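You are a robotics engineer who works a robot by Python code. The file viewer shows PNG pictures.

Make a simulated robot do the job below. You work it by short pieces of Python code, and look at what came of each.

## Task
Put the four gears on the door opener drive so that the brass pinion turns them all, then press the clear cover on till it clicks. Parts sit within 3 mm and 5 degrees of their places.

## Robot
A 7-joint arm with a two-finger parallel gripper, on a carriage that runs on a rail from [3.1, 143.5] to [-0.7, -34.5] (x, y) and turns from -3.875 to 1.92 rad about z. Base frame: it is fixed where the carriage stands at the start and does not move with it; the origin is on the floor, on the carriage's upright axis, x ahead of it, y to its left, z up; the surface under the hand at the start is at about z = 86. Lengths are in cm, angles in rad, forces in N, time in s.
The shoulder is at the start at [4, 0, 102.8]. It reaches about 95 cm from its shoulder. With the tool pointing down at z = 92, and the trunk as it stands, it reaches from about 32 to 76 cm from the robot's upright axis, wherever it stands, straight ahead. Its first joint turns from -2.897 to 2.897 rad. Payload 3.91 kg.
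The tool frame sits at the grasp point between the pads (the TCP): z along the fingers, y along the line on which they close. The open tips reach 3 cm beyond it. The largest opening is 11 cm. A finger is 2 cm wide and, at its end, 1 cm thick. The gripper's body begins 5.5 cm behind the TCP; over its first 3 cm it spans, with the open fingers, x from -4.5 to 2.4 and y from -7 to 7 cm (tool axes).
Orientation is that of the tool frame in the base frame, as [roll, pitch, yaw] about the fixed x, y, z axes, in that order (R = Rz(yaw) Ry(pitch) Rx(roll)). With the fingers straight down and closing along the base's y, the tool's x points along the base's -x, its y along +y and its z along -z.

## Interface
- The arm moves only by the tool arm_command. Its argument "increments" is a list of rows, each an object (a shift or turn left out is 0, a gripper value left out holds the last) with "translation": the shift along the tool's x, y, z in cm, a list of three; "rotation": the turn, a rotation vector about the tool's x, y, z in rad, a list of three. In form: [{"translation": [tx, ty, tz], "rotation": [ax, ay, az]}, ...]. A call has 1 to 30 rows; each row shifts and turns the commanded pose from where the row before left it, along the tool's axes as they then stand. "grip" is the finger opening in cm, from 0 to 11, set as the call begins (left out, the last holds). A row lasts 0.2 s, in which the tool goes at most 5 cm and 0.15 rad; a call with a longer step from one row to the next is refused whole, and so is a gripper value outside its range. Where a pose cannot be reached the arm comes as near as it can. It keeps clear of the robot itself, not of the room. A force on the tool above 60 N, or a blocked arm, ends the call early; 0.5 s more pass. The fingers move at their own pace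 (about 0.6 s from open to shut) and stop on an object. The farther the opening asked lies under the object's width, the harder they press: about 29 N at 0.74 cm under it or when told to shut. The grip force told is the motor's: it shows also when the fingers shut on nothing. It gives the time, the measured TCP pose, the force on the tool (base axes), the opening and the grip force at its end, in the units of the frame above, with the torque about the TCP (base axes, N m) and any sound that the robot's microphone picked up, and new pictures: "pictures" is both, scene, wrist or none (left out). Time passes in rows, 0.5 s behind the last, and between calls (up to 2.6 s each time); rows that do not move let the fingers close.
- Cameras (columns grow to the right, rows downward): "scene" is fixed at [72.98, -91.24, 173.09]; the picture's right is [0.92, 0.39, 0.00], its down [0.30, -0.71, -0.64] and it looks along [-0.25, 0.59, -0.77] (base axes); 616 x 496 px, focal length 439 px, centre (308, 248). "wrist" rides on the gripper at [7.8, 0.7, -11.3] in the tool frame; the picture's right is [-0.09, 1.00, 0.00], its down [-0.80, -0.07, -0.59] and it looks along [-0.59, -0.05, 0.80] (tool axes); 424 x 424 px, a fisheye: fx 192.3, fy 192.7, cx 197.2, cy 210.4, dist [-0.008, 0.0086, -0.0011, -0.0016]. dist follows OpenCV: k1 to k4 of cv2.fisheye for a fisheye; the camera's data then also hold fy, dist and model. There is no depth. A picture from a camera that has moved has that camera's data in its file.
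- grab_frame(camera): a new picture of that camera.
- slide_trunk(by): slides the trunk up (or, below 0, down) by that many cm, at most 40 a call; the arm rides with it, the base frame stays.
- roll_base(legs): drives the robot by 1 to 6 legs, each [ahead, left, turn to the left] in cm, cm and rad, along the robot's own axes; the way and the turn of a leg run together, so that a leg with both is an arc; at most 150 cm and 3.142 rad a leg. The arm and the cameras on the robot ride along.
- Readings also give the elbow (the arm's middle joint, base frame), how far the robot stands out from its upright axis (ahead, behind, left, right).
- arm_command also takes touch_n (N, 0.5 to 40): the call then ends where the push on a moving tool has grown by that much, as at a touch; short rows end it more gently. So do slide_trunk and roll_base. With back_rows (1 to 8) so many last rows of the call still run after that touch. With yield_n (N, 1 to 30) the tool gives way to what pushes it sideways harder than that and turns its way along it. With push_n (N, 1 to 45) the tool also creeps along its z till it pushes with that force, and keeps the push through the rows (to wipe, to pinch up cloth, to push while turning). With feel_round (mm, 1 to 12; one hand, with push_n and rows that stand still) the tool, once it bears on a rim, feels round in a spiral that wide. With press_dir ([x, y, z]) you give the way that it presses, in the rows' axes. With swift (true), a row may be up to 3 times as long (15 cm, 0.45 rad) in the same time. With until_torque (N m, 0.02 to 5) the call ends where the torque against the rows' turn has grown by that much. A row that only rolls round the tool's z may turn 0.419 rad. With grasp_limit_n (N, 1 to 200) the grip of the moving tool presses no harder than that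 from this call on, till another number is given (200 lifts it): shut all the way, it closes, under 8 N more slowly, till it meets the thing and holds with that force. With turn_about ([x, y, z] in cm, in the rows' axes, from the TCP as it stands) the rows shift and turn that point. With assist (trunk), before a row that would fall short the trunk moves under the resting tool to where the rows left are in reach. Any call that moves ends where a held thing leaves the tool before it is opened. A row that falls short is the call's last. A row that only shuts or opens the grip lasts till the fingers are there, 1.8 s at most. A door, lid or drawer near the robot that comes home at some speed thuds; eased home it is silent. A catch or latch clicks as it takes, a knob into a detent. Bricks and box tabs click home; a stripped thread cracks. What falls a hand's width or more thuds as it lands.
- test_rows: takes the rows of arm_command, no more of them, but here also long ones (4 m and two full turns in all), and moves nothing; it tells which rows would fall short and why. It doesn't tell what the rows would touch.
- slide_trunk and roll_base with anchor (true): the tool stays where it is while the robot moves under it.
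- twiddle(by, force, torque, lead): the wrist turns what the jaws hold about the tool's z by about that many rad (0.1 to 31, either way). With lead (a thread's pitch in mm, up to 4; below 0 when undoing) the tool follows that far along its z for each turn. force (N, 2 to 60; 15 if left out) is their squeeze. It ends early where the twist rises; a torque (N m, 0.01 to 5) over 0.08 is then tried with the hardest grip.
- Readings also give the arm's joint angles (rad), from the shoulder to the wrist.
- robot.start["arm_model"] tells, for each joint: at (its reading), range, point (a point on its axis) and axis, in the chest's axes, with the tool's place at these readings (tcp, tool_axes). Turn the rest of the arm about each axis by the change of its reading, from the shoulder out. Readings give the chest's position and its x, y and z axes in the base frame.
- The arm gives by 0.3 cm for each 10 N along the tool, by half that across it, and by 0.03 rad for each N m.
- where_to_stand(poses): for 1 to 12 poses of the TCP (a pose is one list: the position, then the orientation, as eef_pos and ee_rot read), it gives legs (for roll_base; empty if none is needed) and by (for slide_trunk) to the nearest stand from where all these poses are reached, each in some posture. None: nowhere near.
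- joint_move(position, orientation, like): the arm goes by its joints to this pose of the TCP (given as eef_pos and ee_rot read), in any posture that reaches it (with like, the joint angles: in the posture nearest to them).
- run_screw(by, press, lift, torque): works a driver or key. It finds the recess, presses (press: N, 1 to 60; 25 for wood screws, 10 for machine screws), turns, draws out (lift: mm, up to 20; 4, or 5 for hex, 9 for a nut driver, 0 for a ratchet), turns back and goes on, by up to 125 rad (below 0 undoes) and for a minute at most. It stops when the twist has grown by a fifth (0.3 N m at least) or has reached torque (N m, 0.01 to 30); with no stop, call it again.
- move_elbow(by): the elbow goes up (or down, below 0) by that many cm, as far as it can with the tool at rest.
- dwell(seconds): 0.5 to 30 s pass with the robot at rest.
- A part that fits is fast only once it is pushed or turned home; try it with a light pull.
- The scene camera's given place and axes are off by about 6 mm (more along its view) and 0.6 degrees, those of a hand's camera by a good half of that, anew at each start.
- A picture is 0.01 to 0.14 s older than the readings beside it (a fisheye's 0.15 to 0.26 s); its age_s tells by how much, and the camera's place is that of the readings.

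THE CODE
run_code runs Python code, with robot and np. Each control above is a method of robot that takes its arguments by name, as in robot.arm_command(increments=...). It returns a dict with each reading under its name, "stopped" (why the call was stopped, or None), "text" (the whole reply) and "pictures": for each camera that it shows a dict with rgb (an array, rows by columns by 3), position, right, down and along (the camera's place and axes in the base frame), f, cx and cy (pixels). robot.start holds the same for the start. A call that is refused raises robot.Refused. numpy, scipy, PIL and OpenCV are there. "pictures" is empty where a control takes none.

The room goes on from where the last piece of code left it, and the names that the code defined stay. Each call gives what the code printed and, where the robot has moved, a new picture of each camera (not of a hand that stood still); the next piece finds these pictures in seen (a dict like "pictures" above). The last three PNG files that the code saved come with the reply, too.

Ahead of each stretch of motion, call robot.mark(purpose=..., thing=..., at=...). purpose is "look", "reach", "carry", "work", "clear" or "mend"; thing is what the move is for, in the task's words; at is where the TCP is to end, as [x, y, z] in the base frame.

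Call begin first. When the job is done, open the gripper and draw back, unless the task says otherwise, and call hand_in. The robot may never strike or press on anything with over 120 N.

Request:
begin()

```text
The code runs in /workdir/runs/start0.
clock: 0.0
eef_pos: [33.81, -31.32, 117.18]
ee_rot: [3.14, -0.002, 3.141]
wrist_force: [-0.1, 0.2, -1.3]
wrist_torque: [-0.03, -0.02, 0.0]
finger_gap: 11.01
gripper_force: 0.2
joint angles: [0.604, 0.091, -0.225, 1.663, 0.021, 1.391, -0.831]
elbow: [9.14, -4.54, 140.58]
trunk travel left (down, up): [-47.3, 11.7]
robot x, y, heading: [-0.12, 0.27, 0.0]
stands out: [39.2, 20.9, 164.7, 55.8]
chest position: [0.06, -0.05, 102.72]
chest axes: [[1.0, 0.0, 0.0], [0.0, 1.0, 0.0], [0.0, 0.0, 1.0]]
at 0 s; pictures: scene, wrist
```

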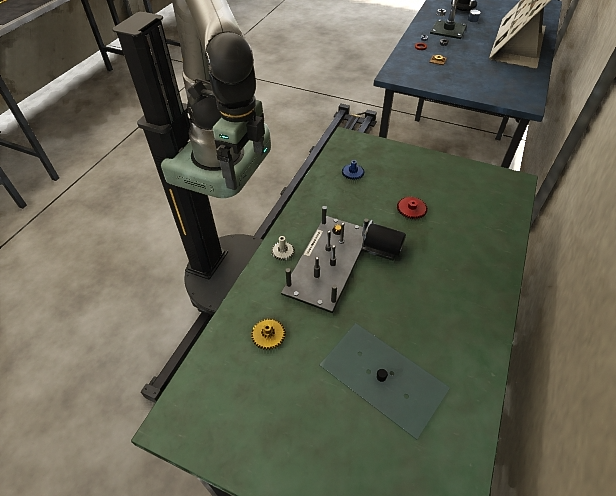

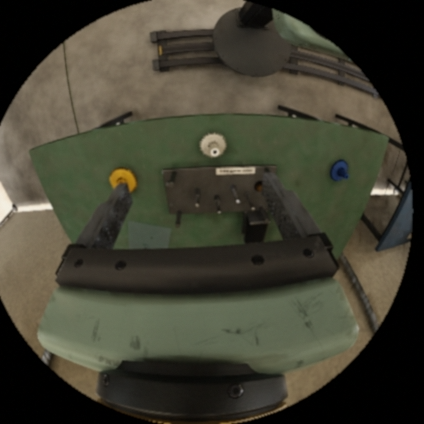

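```python
import cv2, json
from PIL import Image
st=robot.start
print({k:v for k,v in st.items() if k not in('pictures',)})
for c,p in st['pictures'].items():
    print(c,{k:v for k,v in p.items() if k!='rgb'},p['rgb'].shape)
def crop(p,x0,y0,x1,y1,s,name):
    im=p['rgb'] if isinstance(p,dict) else p
    c=im[y0:y1,x0:x1]
    c=cv2.resize(c,None,fx=s,fy=s,interpolation=cv2.INTER_CUBIC)
    Image.fromarray(c).save(name)
S=st['pictures']['scene'];W=st['pictures']['wrist']
crop(S,240,150,440,360,5,'a.png')
crop(W,90,110,370,270,4,'b.png')
```

```text
{'stopped': None, 'text': 'clock: 0.0\neef_pos: [33.81, -31.32, 117.18]\nee_rot: [3.14, -0.002, 3.141]\nwrist_force: [-0.1, 0.2, -1.3]\nwrist_torque: [-0.03, -0.02, 0.0]\nfinger_gap: 11.01\ngripper_force: 0.2\njoint angles: [0.604, 0.091, -0.225, 1.663, 0.021, 1.391, -0.831]\nelbow: [9.14, -4.54, 140.58]\ntrunk travel left (down, up): [-47.3, 11.7]\nrobot x, y, heading: [-0.12, 0.27, 0.0]\nstands out: [39.2, 20.9, 164.7, 55.8]\nchest position: [0.06, -0.05, 102.72]\nchest axes: [[1.0, 0.0, 0.0], [0.0, 1.0, 0.0], [0.0, 0.0, 1.0]]', 'clock': 0.0, 'eef_pos': [33.81, -31.32, 117.18], 'ee_rot': [3.14, -0.002, 3.141], 'wrist_force': [-0.1, 0.2, -1.3], 'wrist_torque': [-0.03, -0.02, 0.0], 'finger_gap': 11.01, 'gripper_force': 0.2, 'joint angles': [0.604, 0.091, -0.225, 1.663, 0.021, 1.391, -0.831], 'elbow': [9.14, -4.54, 140.58], 'trunk travel left (down, up)': [-47.3, 11.7], 'robot x, y, heading': [-0.12, 0.27, 0.0], 'stands out': [39.2, 20.9, 164.7, 55.8], 'chest position': [0.06, -0.05, 102.72], 'chest axes': [[1.0, 0.0, 0.0], [0.0, 1.0, 0.0], [0.0, 0.0, 1.0]], 'arm_model': {'at': [0.60319, 0.09023, -0.22497, 1.66243, 0.02059, 1.3912, -0.83095], 'range': [[-2.86234, 2.86234], [-1.46608, 2.05949], [-2.56563, 2.56563], [0.03491, 2.56563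], [-2.86234, 2.86234], [-2.00713, 2.00713], [-3.00197, 3.00197]], 'point': [[4.0, 0.0, -16.0], [4.0, 0.0, 0.0], [4.85, -0.58, 11.35], [9.36, -4.72, 37.51], [17.52, -13.54, 39.17], [33.76, -31.33, 34.8], [33.76, -31.32, 27.8]], 'axis': [[0.0, 0.0, -1.0], [0.5673, 0.8235, 0.0], [0.0742, -0.0511, 0.9959], [0.7359, 0.6768, -0.0201], [0.6634, -0.7267, -0.1787], [0.7386, 0.6742, 0.0001], [0.0, 0.0001, -1.0]], 'slides': [False, False, False, False, False, False, False], 'tcp': [33.76, -31.32, 14.3], 'tool_axes': [[-1.0, 0.0, 0.0], [0.0, 1.0, 0.0001], [0.0, 0.0001, -1.0]]}}
scene {'position': array([ 72.98, -91.24, 173.09]), 'right': array([0.9216, 0.3882, 0.    ]), 'down': array([ 0.2986, -0.7087, -0.6392]), 'along': array([-0.2481,  0.589 , -0.7691]), 'f': 438.8, 'cx': 308.0, 'cy': 248.0, 'age_s': 0.09} (496, 616, 3)
wrist {'position': array([ 25.91, -30.7 , 128.43]), 'right': array([ 8.670e-02,  9.962e-01, -8.000e-04]), 'down': array([ 0.8016, -0.0694,  0.5939]), 'along': array([ 0.5916, -0.0522, -0.8046]), 'f': 192.3, 'cx': 197.2, 'cy': 210.4, 'fy': 192.7, 'dist': array([-0.008 ,  0.0086, -0.0011, -0.0016]), 'model': 'fisheye', 'age_s': 0.215} (424, 424, 3)
at 0 s; pictures: a.png, b.png
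```

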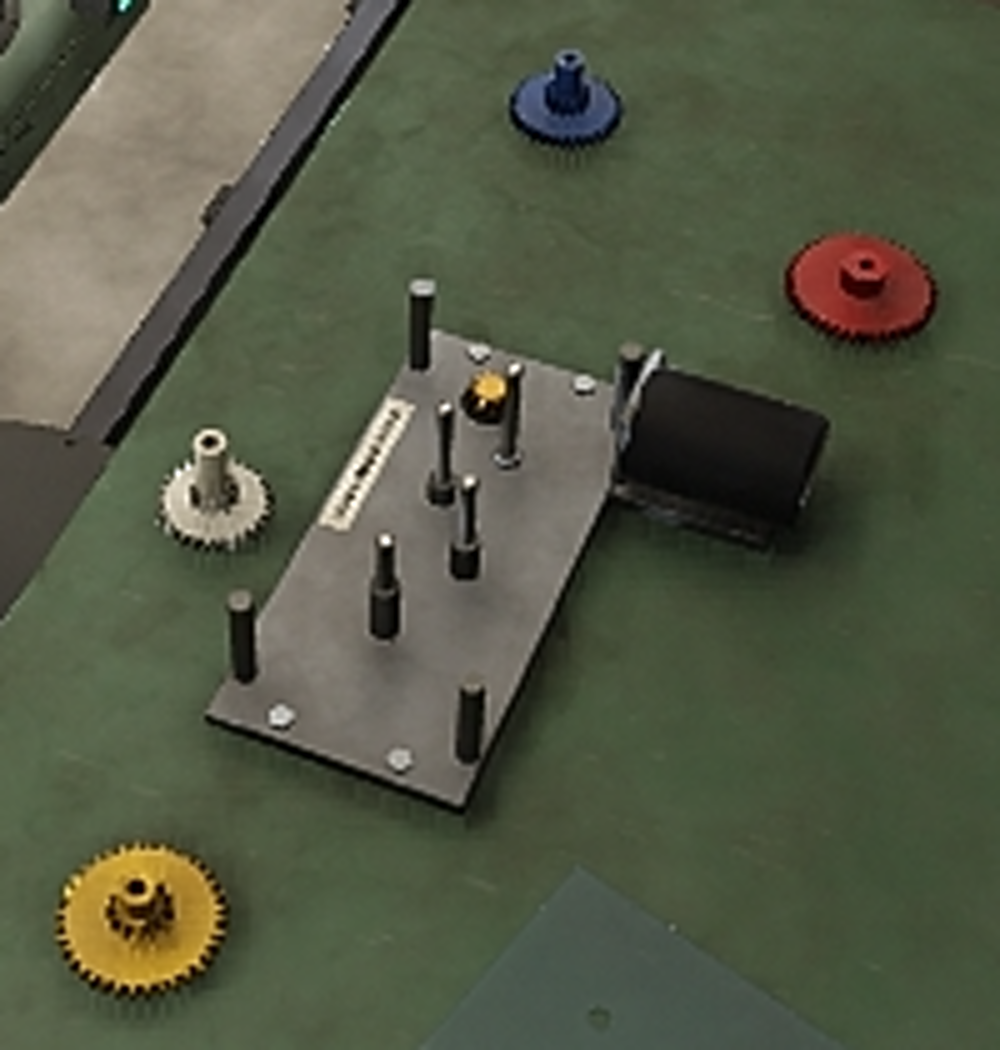

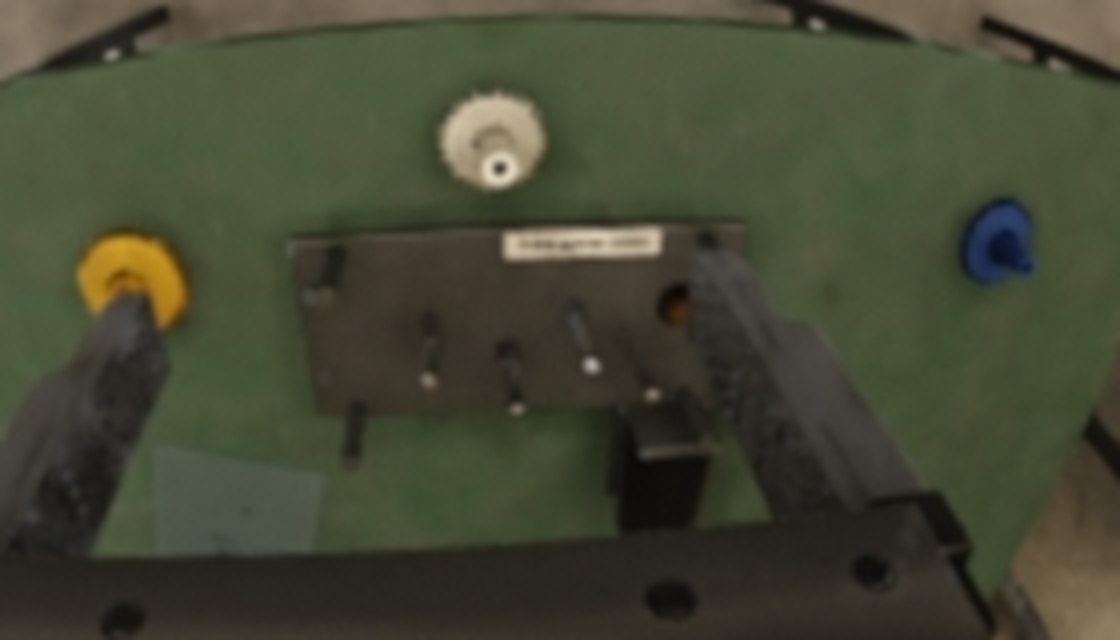

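```python
from scipy.spatial.transform import Rotation as Rot
def ray(p,u,v):
    if p.get('model')=='fisheye':
        x=(u-p['cx'])/p['f'];y=(v-p['cy'])/p['fy'];rd=np.hypot(x,y);th=rd
        k=p['dist']
        for _ in range(20):
            th=rd/(1+k[0]*th**2+k[1]*th**4+k[2]*th**6+k[3]*th**8)
        d=np.array([np.sin(th)*x/max(rd,1e-9),np.sin(th)*y/max(rd,1e-9),np.cos(th)])
    else:
        d=np.array([(u-p['cx'])/p['f'],(v-p['cy'])/p['f'],1.]);d/=np.linalg.norm(d)
    return np.array(p['position'],float), d[0]*np.array(p['right'])+d[1]*np.array(p['down'])+d[2]*np.array(p['along'])
def onz(p,u,v,z):
    o,d=ray(p,u,v);return o+d*(z-o[2])/d[2]
def proj(p,X):
    X=np.asarray(X,float);q=X-np.array(p['position'])
    x=q@np.array(p['right']);y=q@np.array(p['down']);z=q@np.array(p['along'])
    if p.get('model')=='fisheye':
        r=np.hypot(x,y);th=np.arctan2(r,z);k=p['dist']
        rd=th*(1+k[0]*th**2+k[1]*th**4+k[2]*th**6+k[3]*th**8)
        s=rd/np.maximum(r,1e-9)
        return np.stack([p['cx']+p['f']*x*s,p['cy']+p['fy']*y*s],-1)
    return np.stack([p['cx']+p['f']*x/z,p['cy']+p['f']*y/z],-1)
def tri(obs):
    A=np.zeros((3,3));b=np.zeros(3);L=[]
    for p,u,v in obs:
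        o,d=ray(p,u,v);d=d/np.linalg.norm(d);M=np.eye(3)-np.outer(d,d);A+=M;b+=M@o;L.append((o,M))
    X=np.linalg.solve(A,b)
    return X,[round(float(np.linalg.norm(M@(X-o))),2) for o,M in L]
def avg(cam,n=12):
    fr=[]
    for i in range(n):
        r=robot.grab_frame(camera=cam);p=r['pictures'][cam];fr.append(p['rgb'].astype(float))
    q=dict(p);q['flt']=np.mean(fr,0);q['rgb']=np.clip(q['flt']+.5,0,255).astype(np.uint8);q['sd']=np.std(fr,0).mean()
    return q
np.set_printoptions(precision=3,suppress=True)
S0=avg('scene');W0=avg('wrist');print(S0['sd'],W0['sd'])
print(robot.grab_frame(camera='wrist').keys())
def crop(p,x0,y0,x1,y1,s,name,gam=1.0,pts=None):
    im=p.get('flt',p['rgb']) if isinstance(p,dict) else p
    c=np.asarray(im[y0:y1,x0:x1],np.float32)
    c=cv2.resize(c,None,fx=s,fy=s,interpolation=cv2.INTER_CUBIC)
    c=np.ascontiguousarray((255*np.clip(c/255,0,1)**gam).astype(np.uint8))
    if pts is not None:
        for u,v in np.reshape(pts,(-1,2)):
            cv2.circle(c,(int(round((u-x0+.5)*s-.5)),int(round((v-y0+.5)*s-.5))),2,(255,0,255),-1)
    if name: Image.fromarray(c).save(name)
    return c
crop(S0,270,195,390,320,9,'a.png',0.7)
crop(S0,310,315,460,445,7,'b.png',0.8)
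ims=[crop(S0,x-22,y-22,x+22,y+22,12,None,0.7) for x,y in[(353,170),(412,207),(283,248),(268,333)]]
Image.fromarray(np.vstack([np.hstack(ims[:2]),np.hstack(ims[2:])])).save('c.png')
```

```text
0.7328954940117277 2.4731193203542126
dict_keys(['stopped', 'text', 'taken', 'pictures'])
at 0 s; pictures: a.png, b.png, c.png
```

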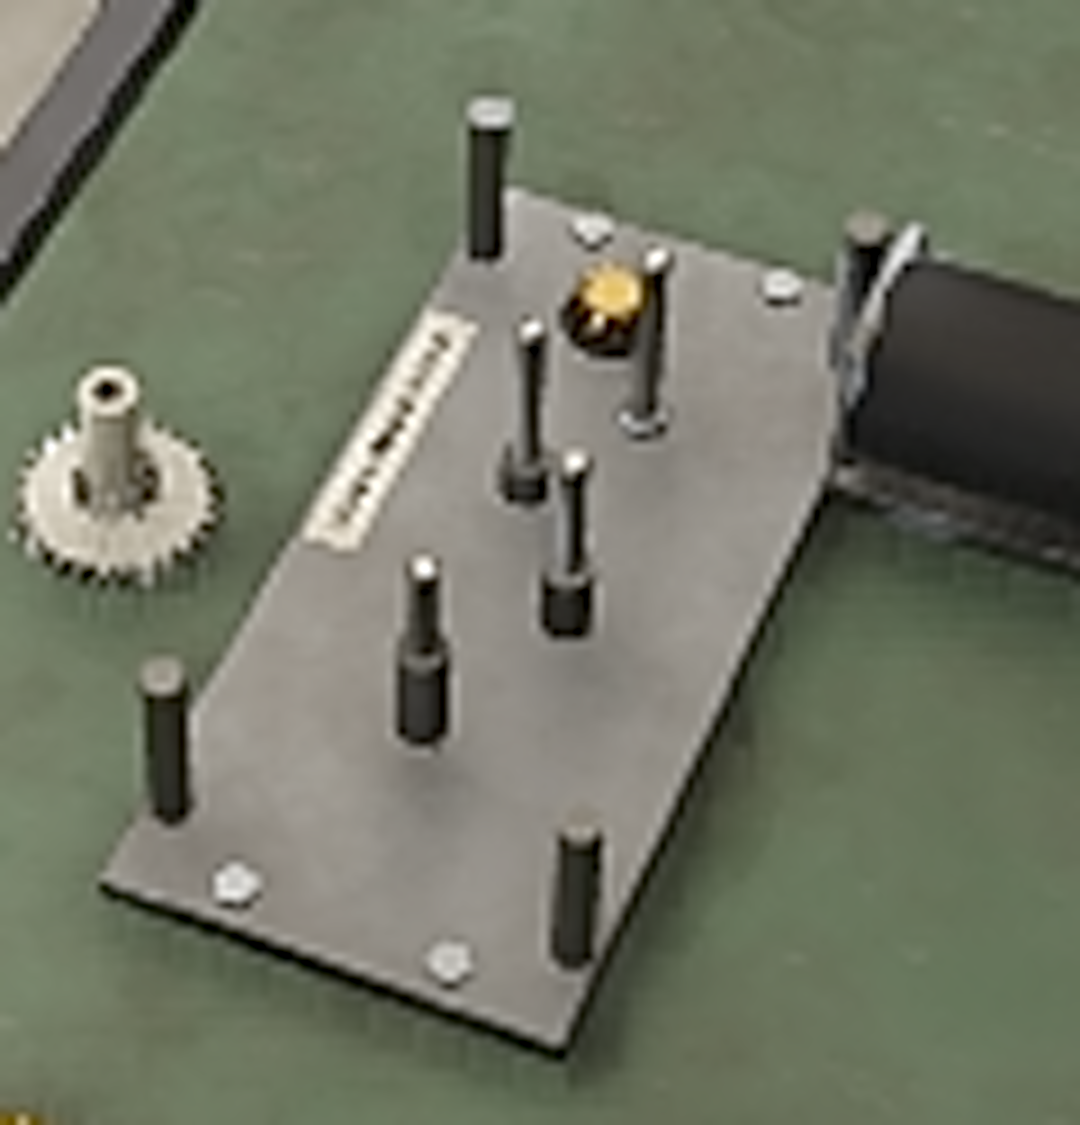

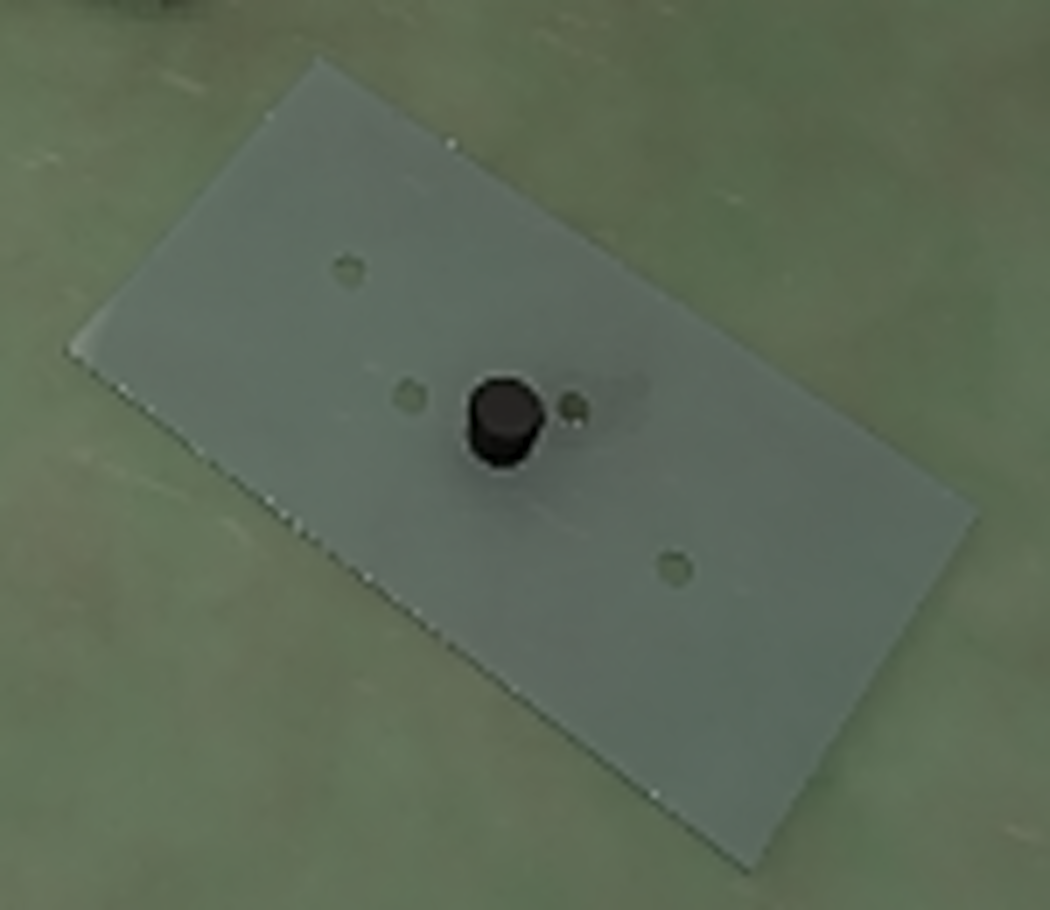

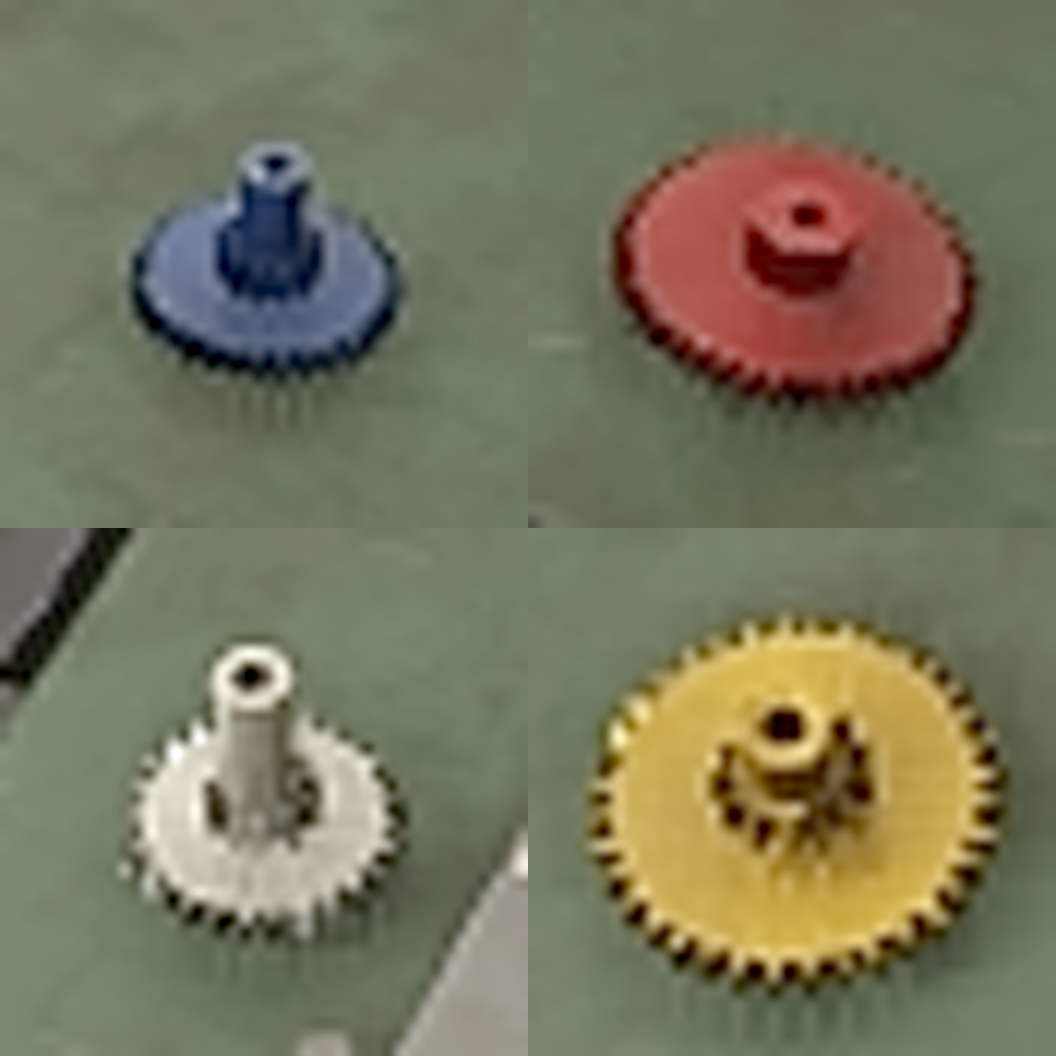

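```python
crop(W0,155,125,285,235,9,'a.png',0.6)
ims=[crop(W0,x-22,y-22,x+22,y+22,12,None,0.6) for x,y in[(340,172),(123,182)]]
Image.fromarray(np.hstack(ims)).save('b.png')
def px(x0,y0,s,X,Y): return (x0+(X+.5)/s-.5,y0+(Y+.5)/s-.5)
```

```text
at 0 s; pictures: a.png, b.png
```

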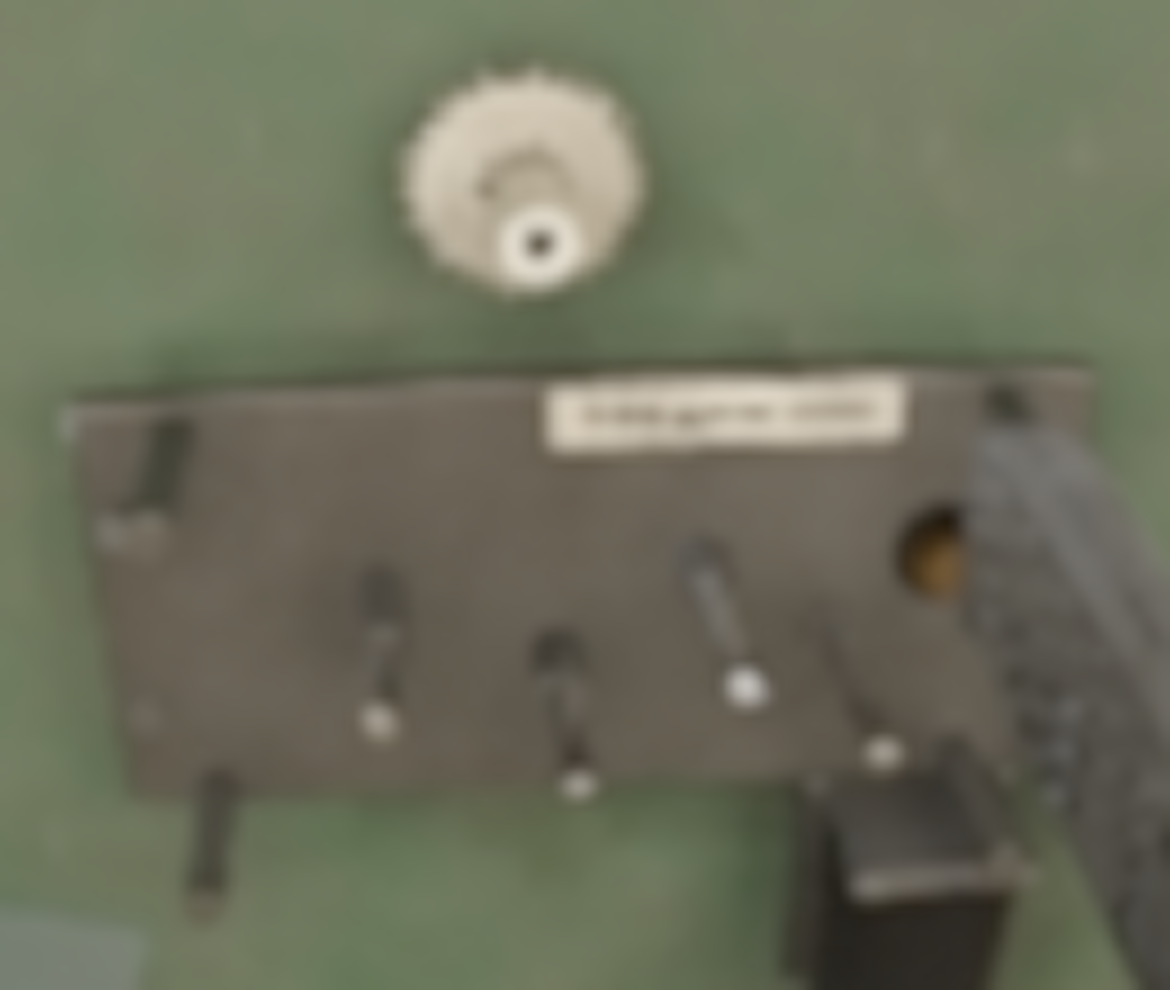

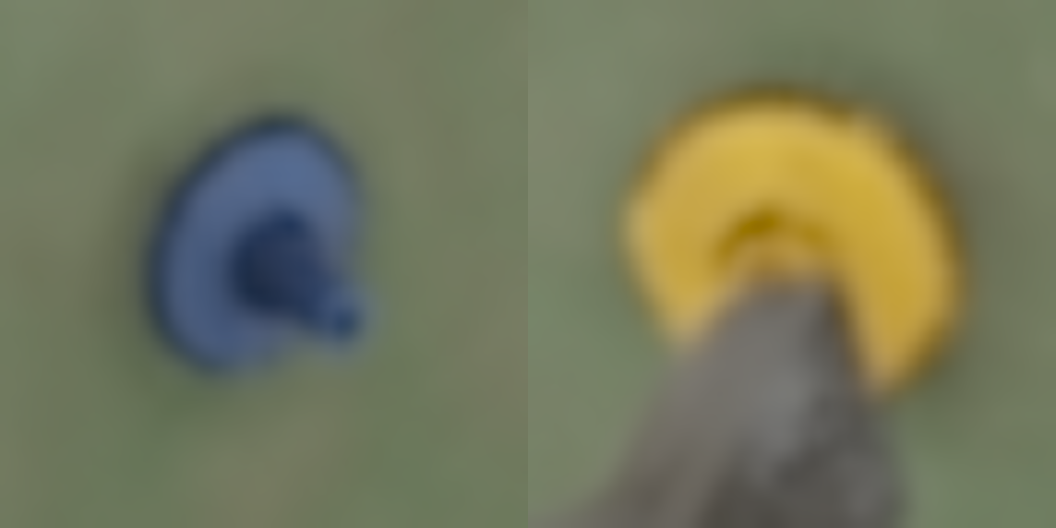

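```python
sa=lambda X,Y:px(270,195,9,X,Y); wa=lambda X,Y:px(155,125,9,X,Y)
OS={'s1':sa(657,259),'s2':sa(532,330),'s3':sa(575,462),'s4':sa(424,568),'white':sa(107,390),'blue':px(331,148,12,275,163),
 'cA':sa(100,878),'cB':sa(565,1043),'cC':sa(510,186),'pA':sa(163,677),'pB':sa(581,830),'pC':sa(491,110),'pD':sa(867,228),'pin':sa(613,287),
 'lab1':sa(300,537),'lab2':sa(352,552),'lab3':sa(479,323),'lab4':sa(430,310),
 'red':px(390,185,12,806-528,214),'yellow':px(246,311,12,783-528,725-528)}
OW={'s1':wa(882,752),'s2':wa(746,687),'s3':wa(577,784),'s4':wa(379,721),'white':wa(539,243),'blue':px(318,150,12,343,320),
 'cA':wa(65,408),'cB':wa(133,800),'cC':wa(1092,370),'pA':wa(148,527),'pB':wa(204,903),'lab1':wa(545,385),'lab2':wa(550,452),'lab3':wa(905,440),'lab4':wa(905,377)}
for k in OW: print(k,*tri([(S0,*OS[k]),(W0,*OW[k])]))
sb=lambda X,Y:px(310,315,7,X,Y)
COV={'c1':sb(320,57),'c2':sb(979,513),'c3':sb(750,871),'c4':sb(68,349),'h1':sb(348,270),'h2':sb(409,397),'h3':sb(573,408),'h4':sb(675,568),'knob':sb(507,408)}
for k in COV: print(k,onz(S0,*COV[k],86.3 if k!='knob' else 88.5))
print('red',onz(S0,*OS['red'],88),'yellow',onz(S0,*OS['yellow'],89))
```

```text
s1 [ 52.088 -20.075  93.675] [0.22, 0.22]
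s2 [ 49.845 -23.738  93.602] [0.19, 0.19]
s3 [ 52.517 -27.88   93.697] [0.34, 0.34]
s4 [ 50.172 -32.69   93.705] [0.35, 0.35]
white [ 39.088 -28.201  91.101] [0.22, 0.22]
blue [45.786  7.659 90.588] [0.06, 0.06]
cA [ 44.177 -40.491  86.851] [0.43, 0.43]
cB [ 57.2   -40.711  87.018] [0.54, 0.54]
cC [ 44.994 -12.507  86.394] [0.3, 0.3]
pA [ 44.974 -37.689  92.549] [0.41, 0.41]
pB [ 56.528 -38.067  92.664] [0.37, 0.37]
lab1 [ 44.598 -27.886  86.854] [0.32, 0.32]
lab2 [ 46.316 -27.942  87.171] [0.2, 0.2]
lab3 [ 46.462 -18.325  87.041] [0.04, 0.04]
lab4 [ 44.803 -18.252  86.723] [0.14, 0.14]
c1 [ 63.298 -40.807  86.3  ]
c2 [ 85.837 -47.682  86.3  ]
c3 [ 82.112 -60.024  86.3  ]
c4 [ 59.558 -53.245  86.3  ]
h1 [ 66.502 -47.523  86.3  ]
h2 [ 69.486 -50.716  86.3  ]
h3 [ 74.083 -49.153  86.3  ]
h4 [ 78.116 -52.696  86.3  ]
knob [ 72.294 -50.962  88.5  ]
red [65.807  0.23  88.   ] yellow [ 46.261 -50.816  89.   ]
at 0 s; pictures: none, as the robot has not moved
```

```python
def Rpsi(psi):
    c,s=np.cos(psi),np.sin(psi);return np.array([[c,s,0],[s,-c,0],[0,0,-1.]])
def Rof(r): return Rot.from_euler('xyz',r['ee_rot']).as_matrix()
CP=np.array([33.76,-31.32,117.1]);CR=Rpsi(np.pi)   # commanded pose as I track it
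LOG=[]
def rows_from(poses,P=None,R=None):
    P=CP.copy() if P is None else P;R=CR.copy() if R is None else R;rows=[]
    for p,r in poses:
        rows.append({'translation':[float(a) for a in R.T@(p-P)],'rotation':[float(a) for a in Rot.from_matrix(R.T@r).as_rotvec()]});P,R=p,r
    return rows
def path(way,R1=None,v=3.5,w=0.13,blend=3.0,rot_span=(0,1),nmin=2):
    pts=[CP.copy()]+[np.array(a,float) for a in way];R1=CR if R1 is None else R1
    D=[pts[0]]
    for i in range(1,len(pts)-1):
        a,b,c=pts[i-1],pts[i],pts[i+1];la,lc=np.linalg.norm(a-b),np.linalg.norm(c-b)
        p0=b+(a-b)/la*min(blend,la/2);p2=b+(c-b)/lc*min(blend,lc/2)
        for t in np.linspace(0,1,15): D.append((1-t)**2*p0+2*t*(1-t)*b+t*t*p2)
    D.append(pts[-1]);D=np.array(D);s=np.r_[0,np.cumsum(np.linalg.norm(np.diff(D,axis=0),axis=1))]
    rv=Rot.from_matrix(CR.T@R1).as_rotvec()
    for n in range(nmin,31):
        sp=np.minimum(1,np.minimum(np.arange(1,n+1),np.arange(n,0,-1))/2.5);u=np.cumsum(sp)/sp.sum()
        ur=np.clip((u-rot_span[0])/(rot_span[1]-rot_span[0]),0,1)
        if np.diff(np.r_[0,u]).max()*s[-1]<=v and np.diff(np.r_[0,ur]).max()*np.linalg.norm(rv)<=w: break
    return [(np.array([np.interp(a*s[-1],s,D[:,k]) for k in range(3)]),CR@Rot.from_rotvec(rv*b).as_matrix()) for a,b in zip(u,ur)]
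def show(r):
    print(' | '.join(l for l in r['text'].split('\n') if not l.startswith(('chest','stands','trunk travel','elbow'))))
def run(poses,**kw):
    global CP,CR,last
    r=robot.arm_command(increments=rows_from(poses),**kw);last=r
    CP,CR=poses[-1][0].copy(),poses[-1][1].copy()
    show(r);print('  cmd',CP,'meas-cmd',np.array(r['eef_pos'])-CP,'rot err',Rot.from_matrix(Rof(r)@CR.T).as_rotvec(),'stopped',r['stopped'])
    LOG.append((CP.copy(),CR.copy(),r));return r
R90=Rpsi(np.pi/2)
e=lambda R:[float(a) for a in Rot.from_matrix(R).as_euler('xyz')]
print(robot.where_to_stand(poses=[[39.1,-28.2,92]+e(R90),[45.8,7.7,91]+e(R90),[46.3,-50.8,91]+e(R90),[65.8,0.2,90]+e(R90),[50.2,-32.7,100]+e(R90)])['text'])
print(robot.where_to_stand(poses=[[72.3,-51,90]+e(Rpsi(np.radians(165))),[72.3,-51,97]+e(Rpsi(np.radians(165))),[51,-26.5,97]+e(R90)])['text'])
ps=path([[39.1,-28.2,99]],R90)
print(robot.test_rows(increments=rows_from(ps))['text'])
robot.mark(purpose='reach',thing='white gear',at=[39.1,-28.2,92.0])
r=run(ps,grip=4.5)
W0['r']=robot.start;W0['cmd']=(np.array([33.76,-31.32,117.1]),Rpsi(np.pi))
def wview(n=12):
    w=avg('wrist',n);w['r']=last;w['cmd']=(CP.copy(),CR.copy());return w
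W1=wview();crop(W1,90,40,400,290,4,'a.png',0.6)
```

```text
legs: [[-0.21, -9.62, 0.0]]
by: 0.0
legs: None
by: None
every row is in reach
clock: 3.3 | eef_pos: [39.25, -28.34, 99.02] | ee_rot: [-3.142, -0.003, 1.572] | wrist_force: [0.2, -0.6, -0.1] | wrist_torque: [-0.01, -0.02, 0.03] | finger_gap: 4.51 | gripper_force: 0.0 | joint angles: [0.403, 0.295, -0.323, 1.936, 0.115, 0.93, 0.785] | joints allow a turn about the tool's z of: [3.142, -4.014] | robot x, y, heading: [-0.12, 0.27, 0.0]
  cmd [ 39.1 -28.2  99. ] meas-cmd [ 0.15 -0.14  0.02] rot err [ 0.003 -0.     0.001] stopped None
at 3 s; pictures: scene, wrist, a.png
```

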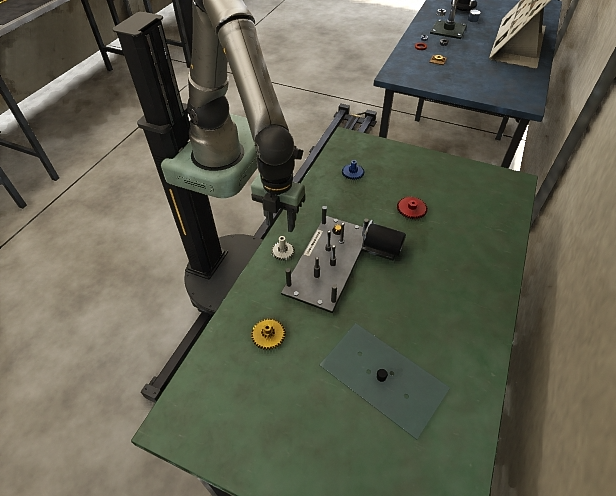

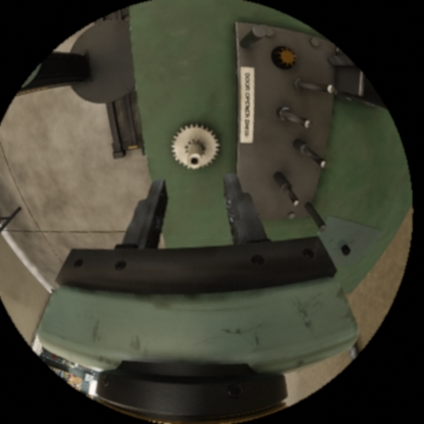

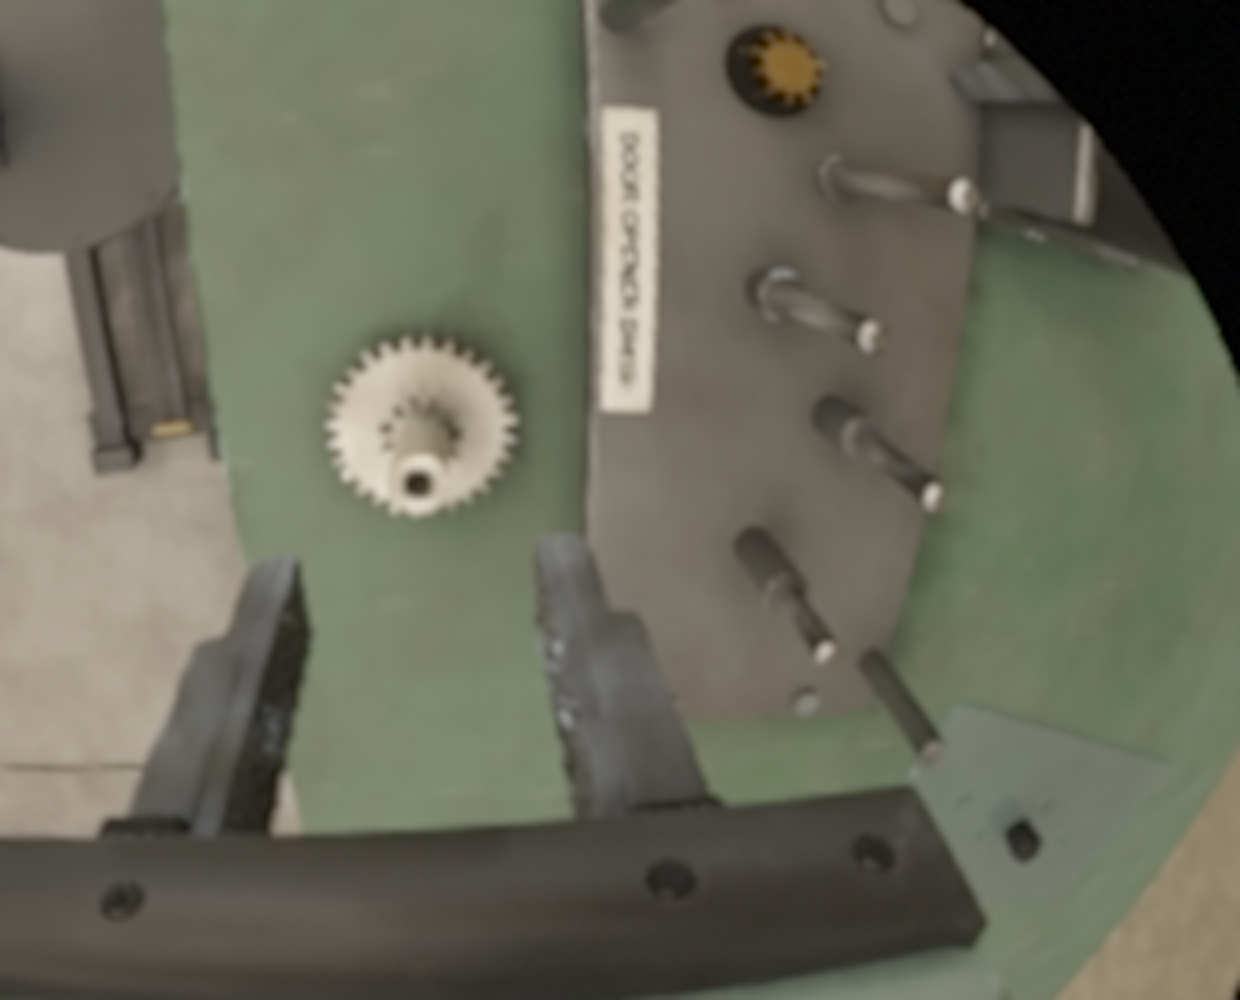

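```python
AM=robot.start['arm_model']
def fk(q,chest=np.array([0,0,102.8]),Rc=np.eye(3)):
    R=np.eye(3);t=np.zeros(3)
    for i in range(7):
        a=np.array(AM['axis'][i]);a=a/np.linalg.norm(a);p=np.array(AM['point'][i])
        Ri=Rot.from_rotvec(a*(q[i]-AM['at'][i])).as_matrix();ti=p-Ri@p
        t=R@ti+t;R=R@Ri
    return Rc@(R@np.array(AM['tcp'])+t)+chest,Rc@R@np.array(AM['tool_axes']).T
p,R=fk(last['joint angles']);print(p,Rot.from_matrix(R@CR.T).as_rotvec(),last['chest position'],last['trunk travel left (down, up)'])
for nm,P in [('blue',[45.8,7.7,91]),('yellow',[46.3,-50.8,90.5]),('yellow',[46.3,-50.8,99]),('red',[65.8,0.2,90]),('s4',[50.2,-32.7,100])]:
    print(nm,robot.test_rows(increments=rows_from([(np.array(P),R90)]))['text'])
print({k:v for k,v in W1.items() if k in('position','right','down','along')})
for w in (W0,W1):
    R=Rof(w['r']);print(R.T@(w['position']-np.array(w['r']['eef_pos'])),R.T@w['right'],R.T@w['down'],R.T@w['along'])
crop(W1,230,15,350,135,9,'a.png',0.6)
crop(W1,230,125,390,275,7,'b.png',0.6)
crop(W1,140,115,260,225,9,'c.png',0.8)
```

```text
[ 39.157 -28.352  99.045] [0.001 0.002 0.004] [0.06, -0.05, 102.72] [-47.3, 11.7]
blue every row is in reach
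yellow every row is in reach
yellow every row is in reach
red every row is in reach
s4 every row is in reach
{'position': array([ 39.88, -20.54, 110.38]), 'right': array([ 0.996, -0.084, -0.002]), 'down': array([-0.067, -0.803,  0.593]), 'along': array([-0.051, -0.591, -0.805])}
[  7.923   0.633 -11.233] [-0.086  0.996  0.002] [-0.8   -0.068 -0.596] [-0.593 -0.053  0.803]
[  7.833   0.644 -11.336] [-0.085  0.996  0.002] [-0.801 -0.067 -0.595] [-0.593 -0.052  0.804]
at 3 s; pictures: scene, wrist, a.png, b.png, c.png
```

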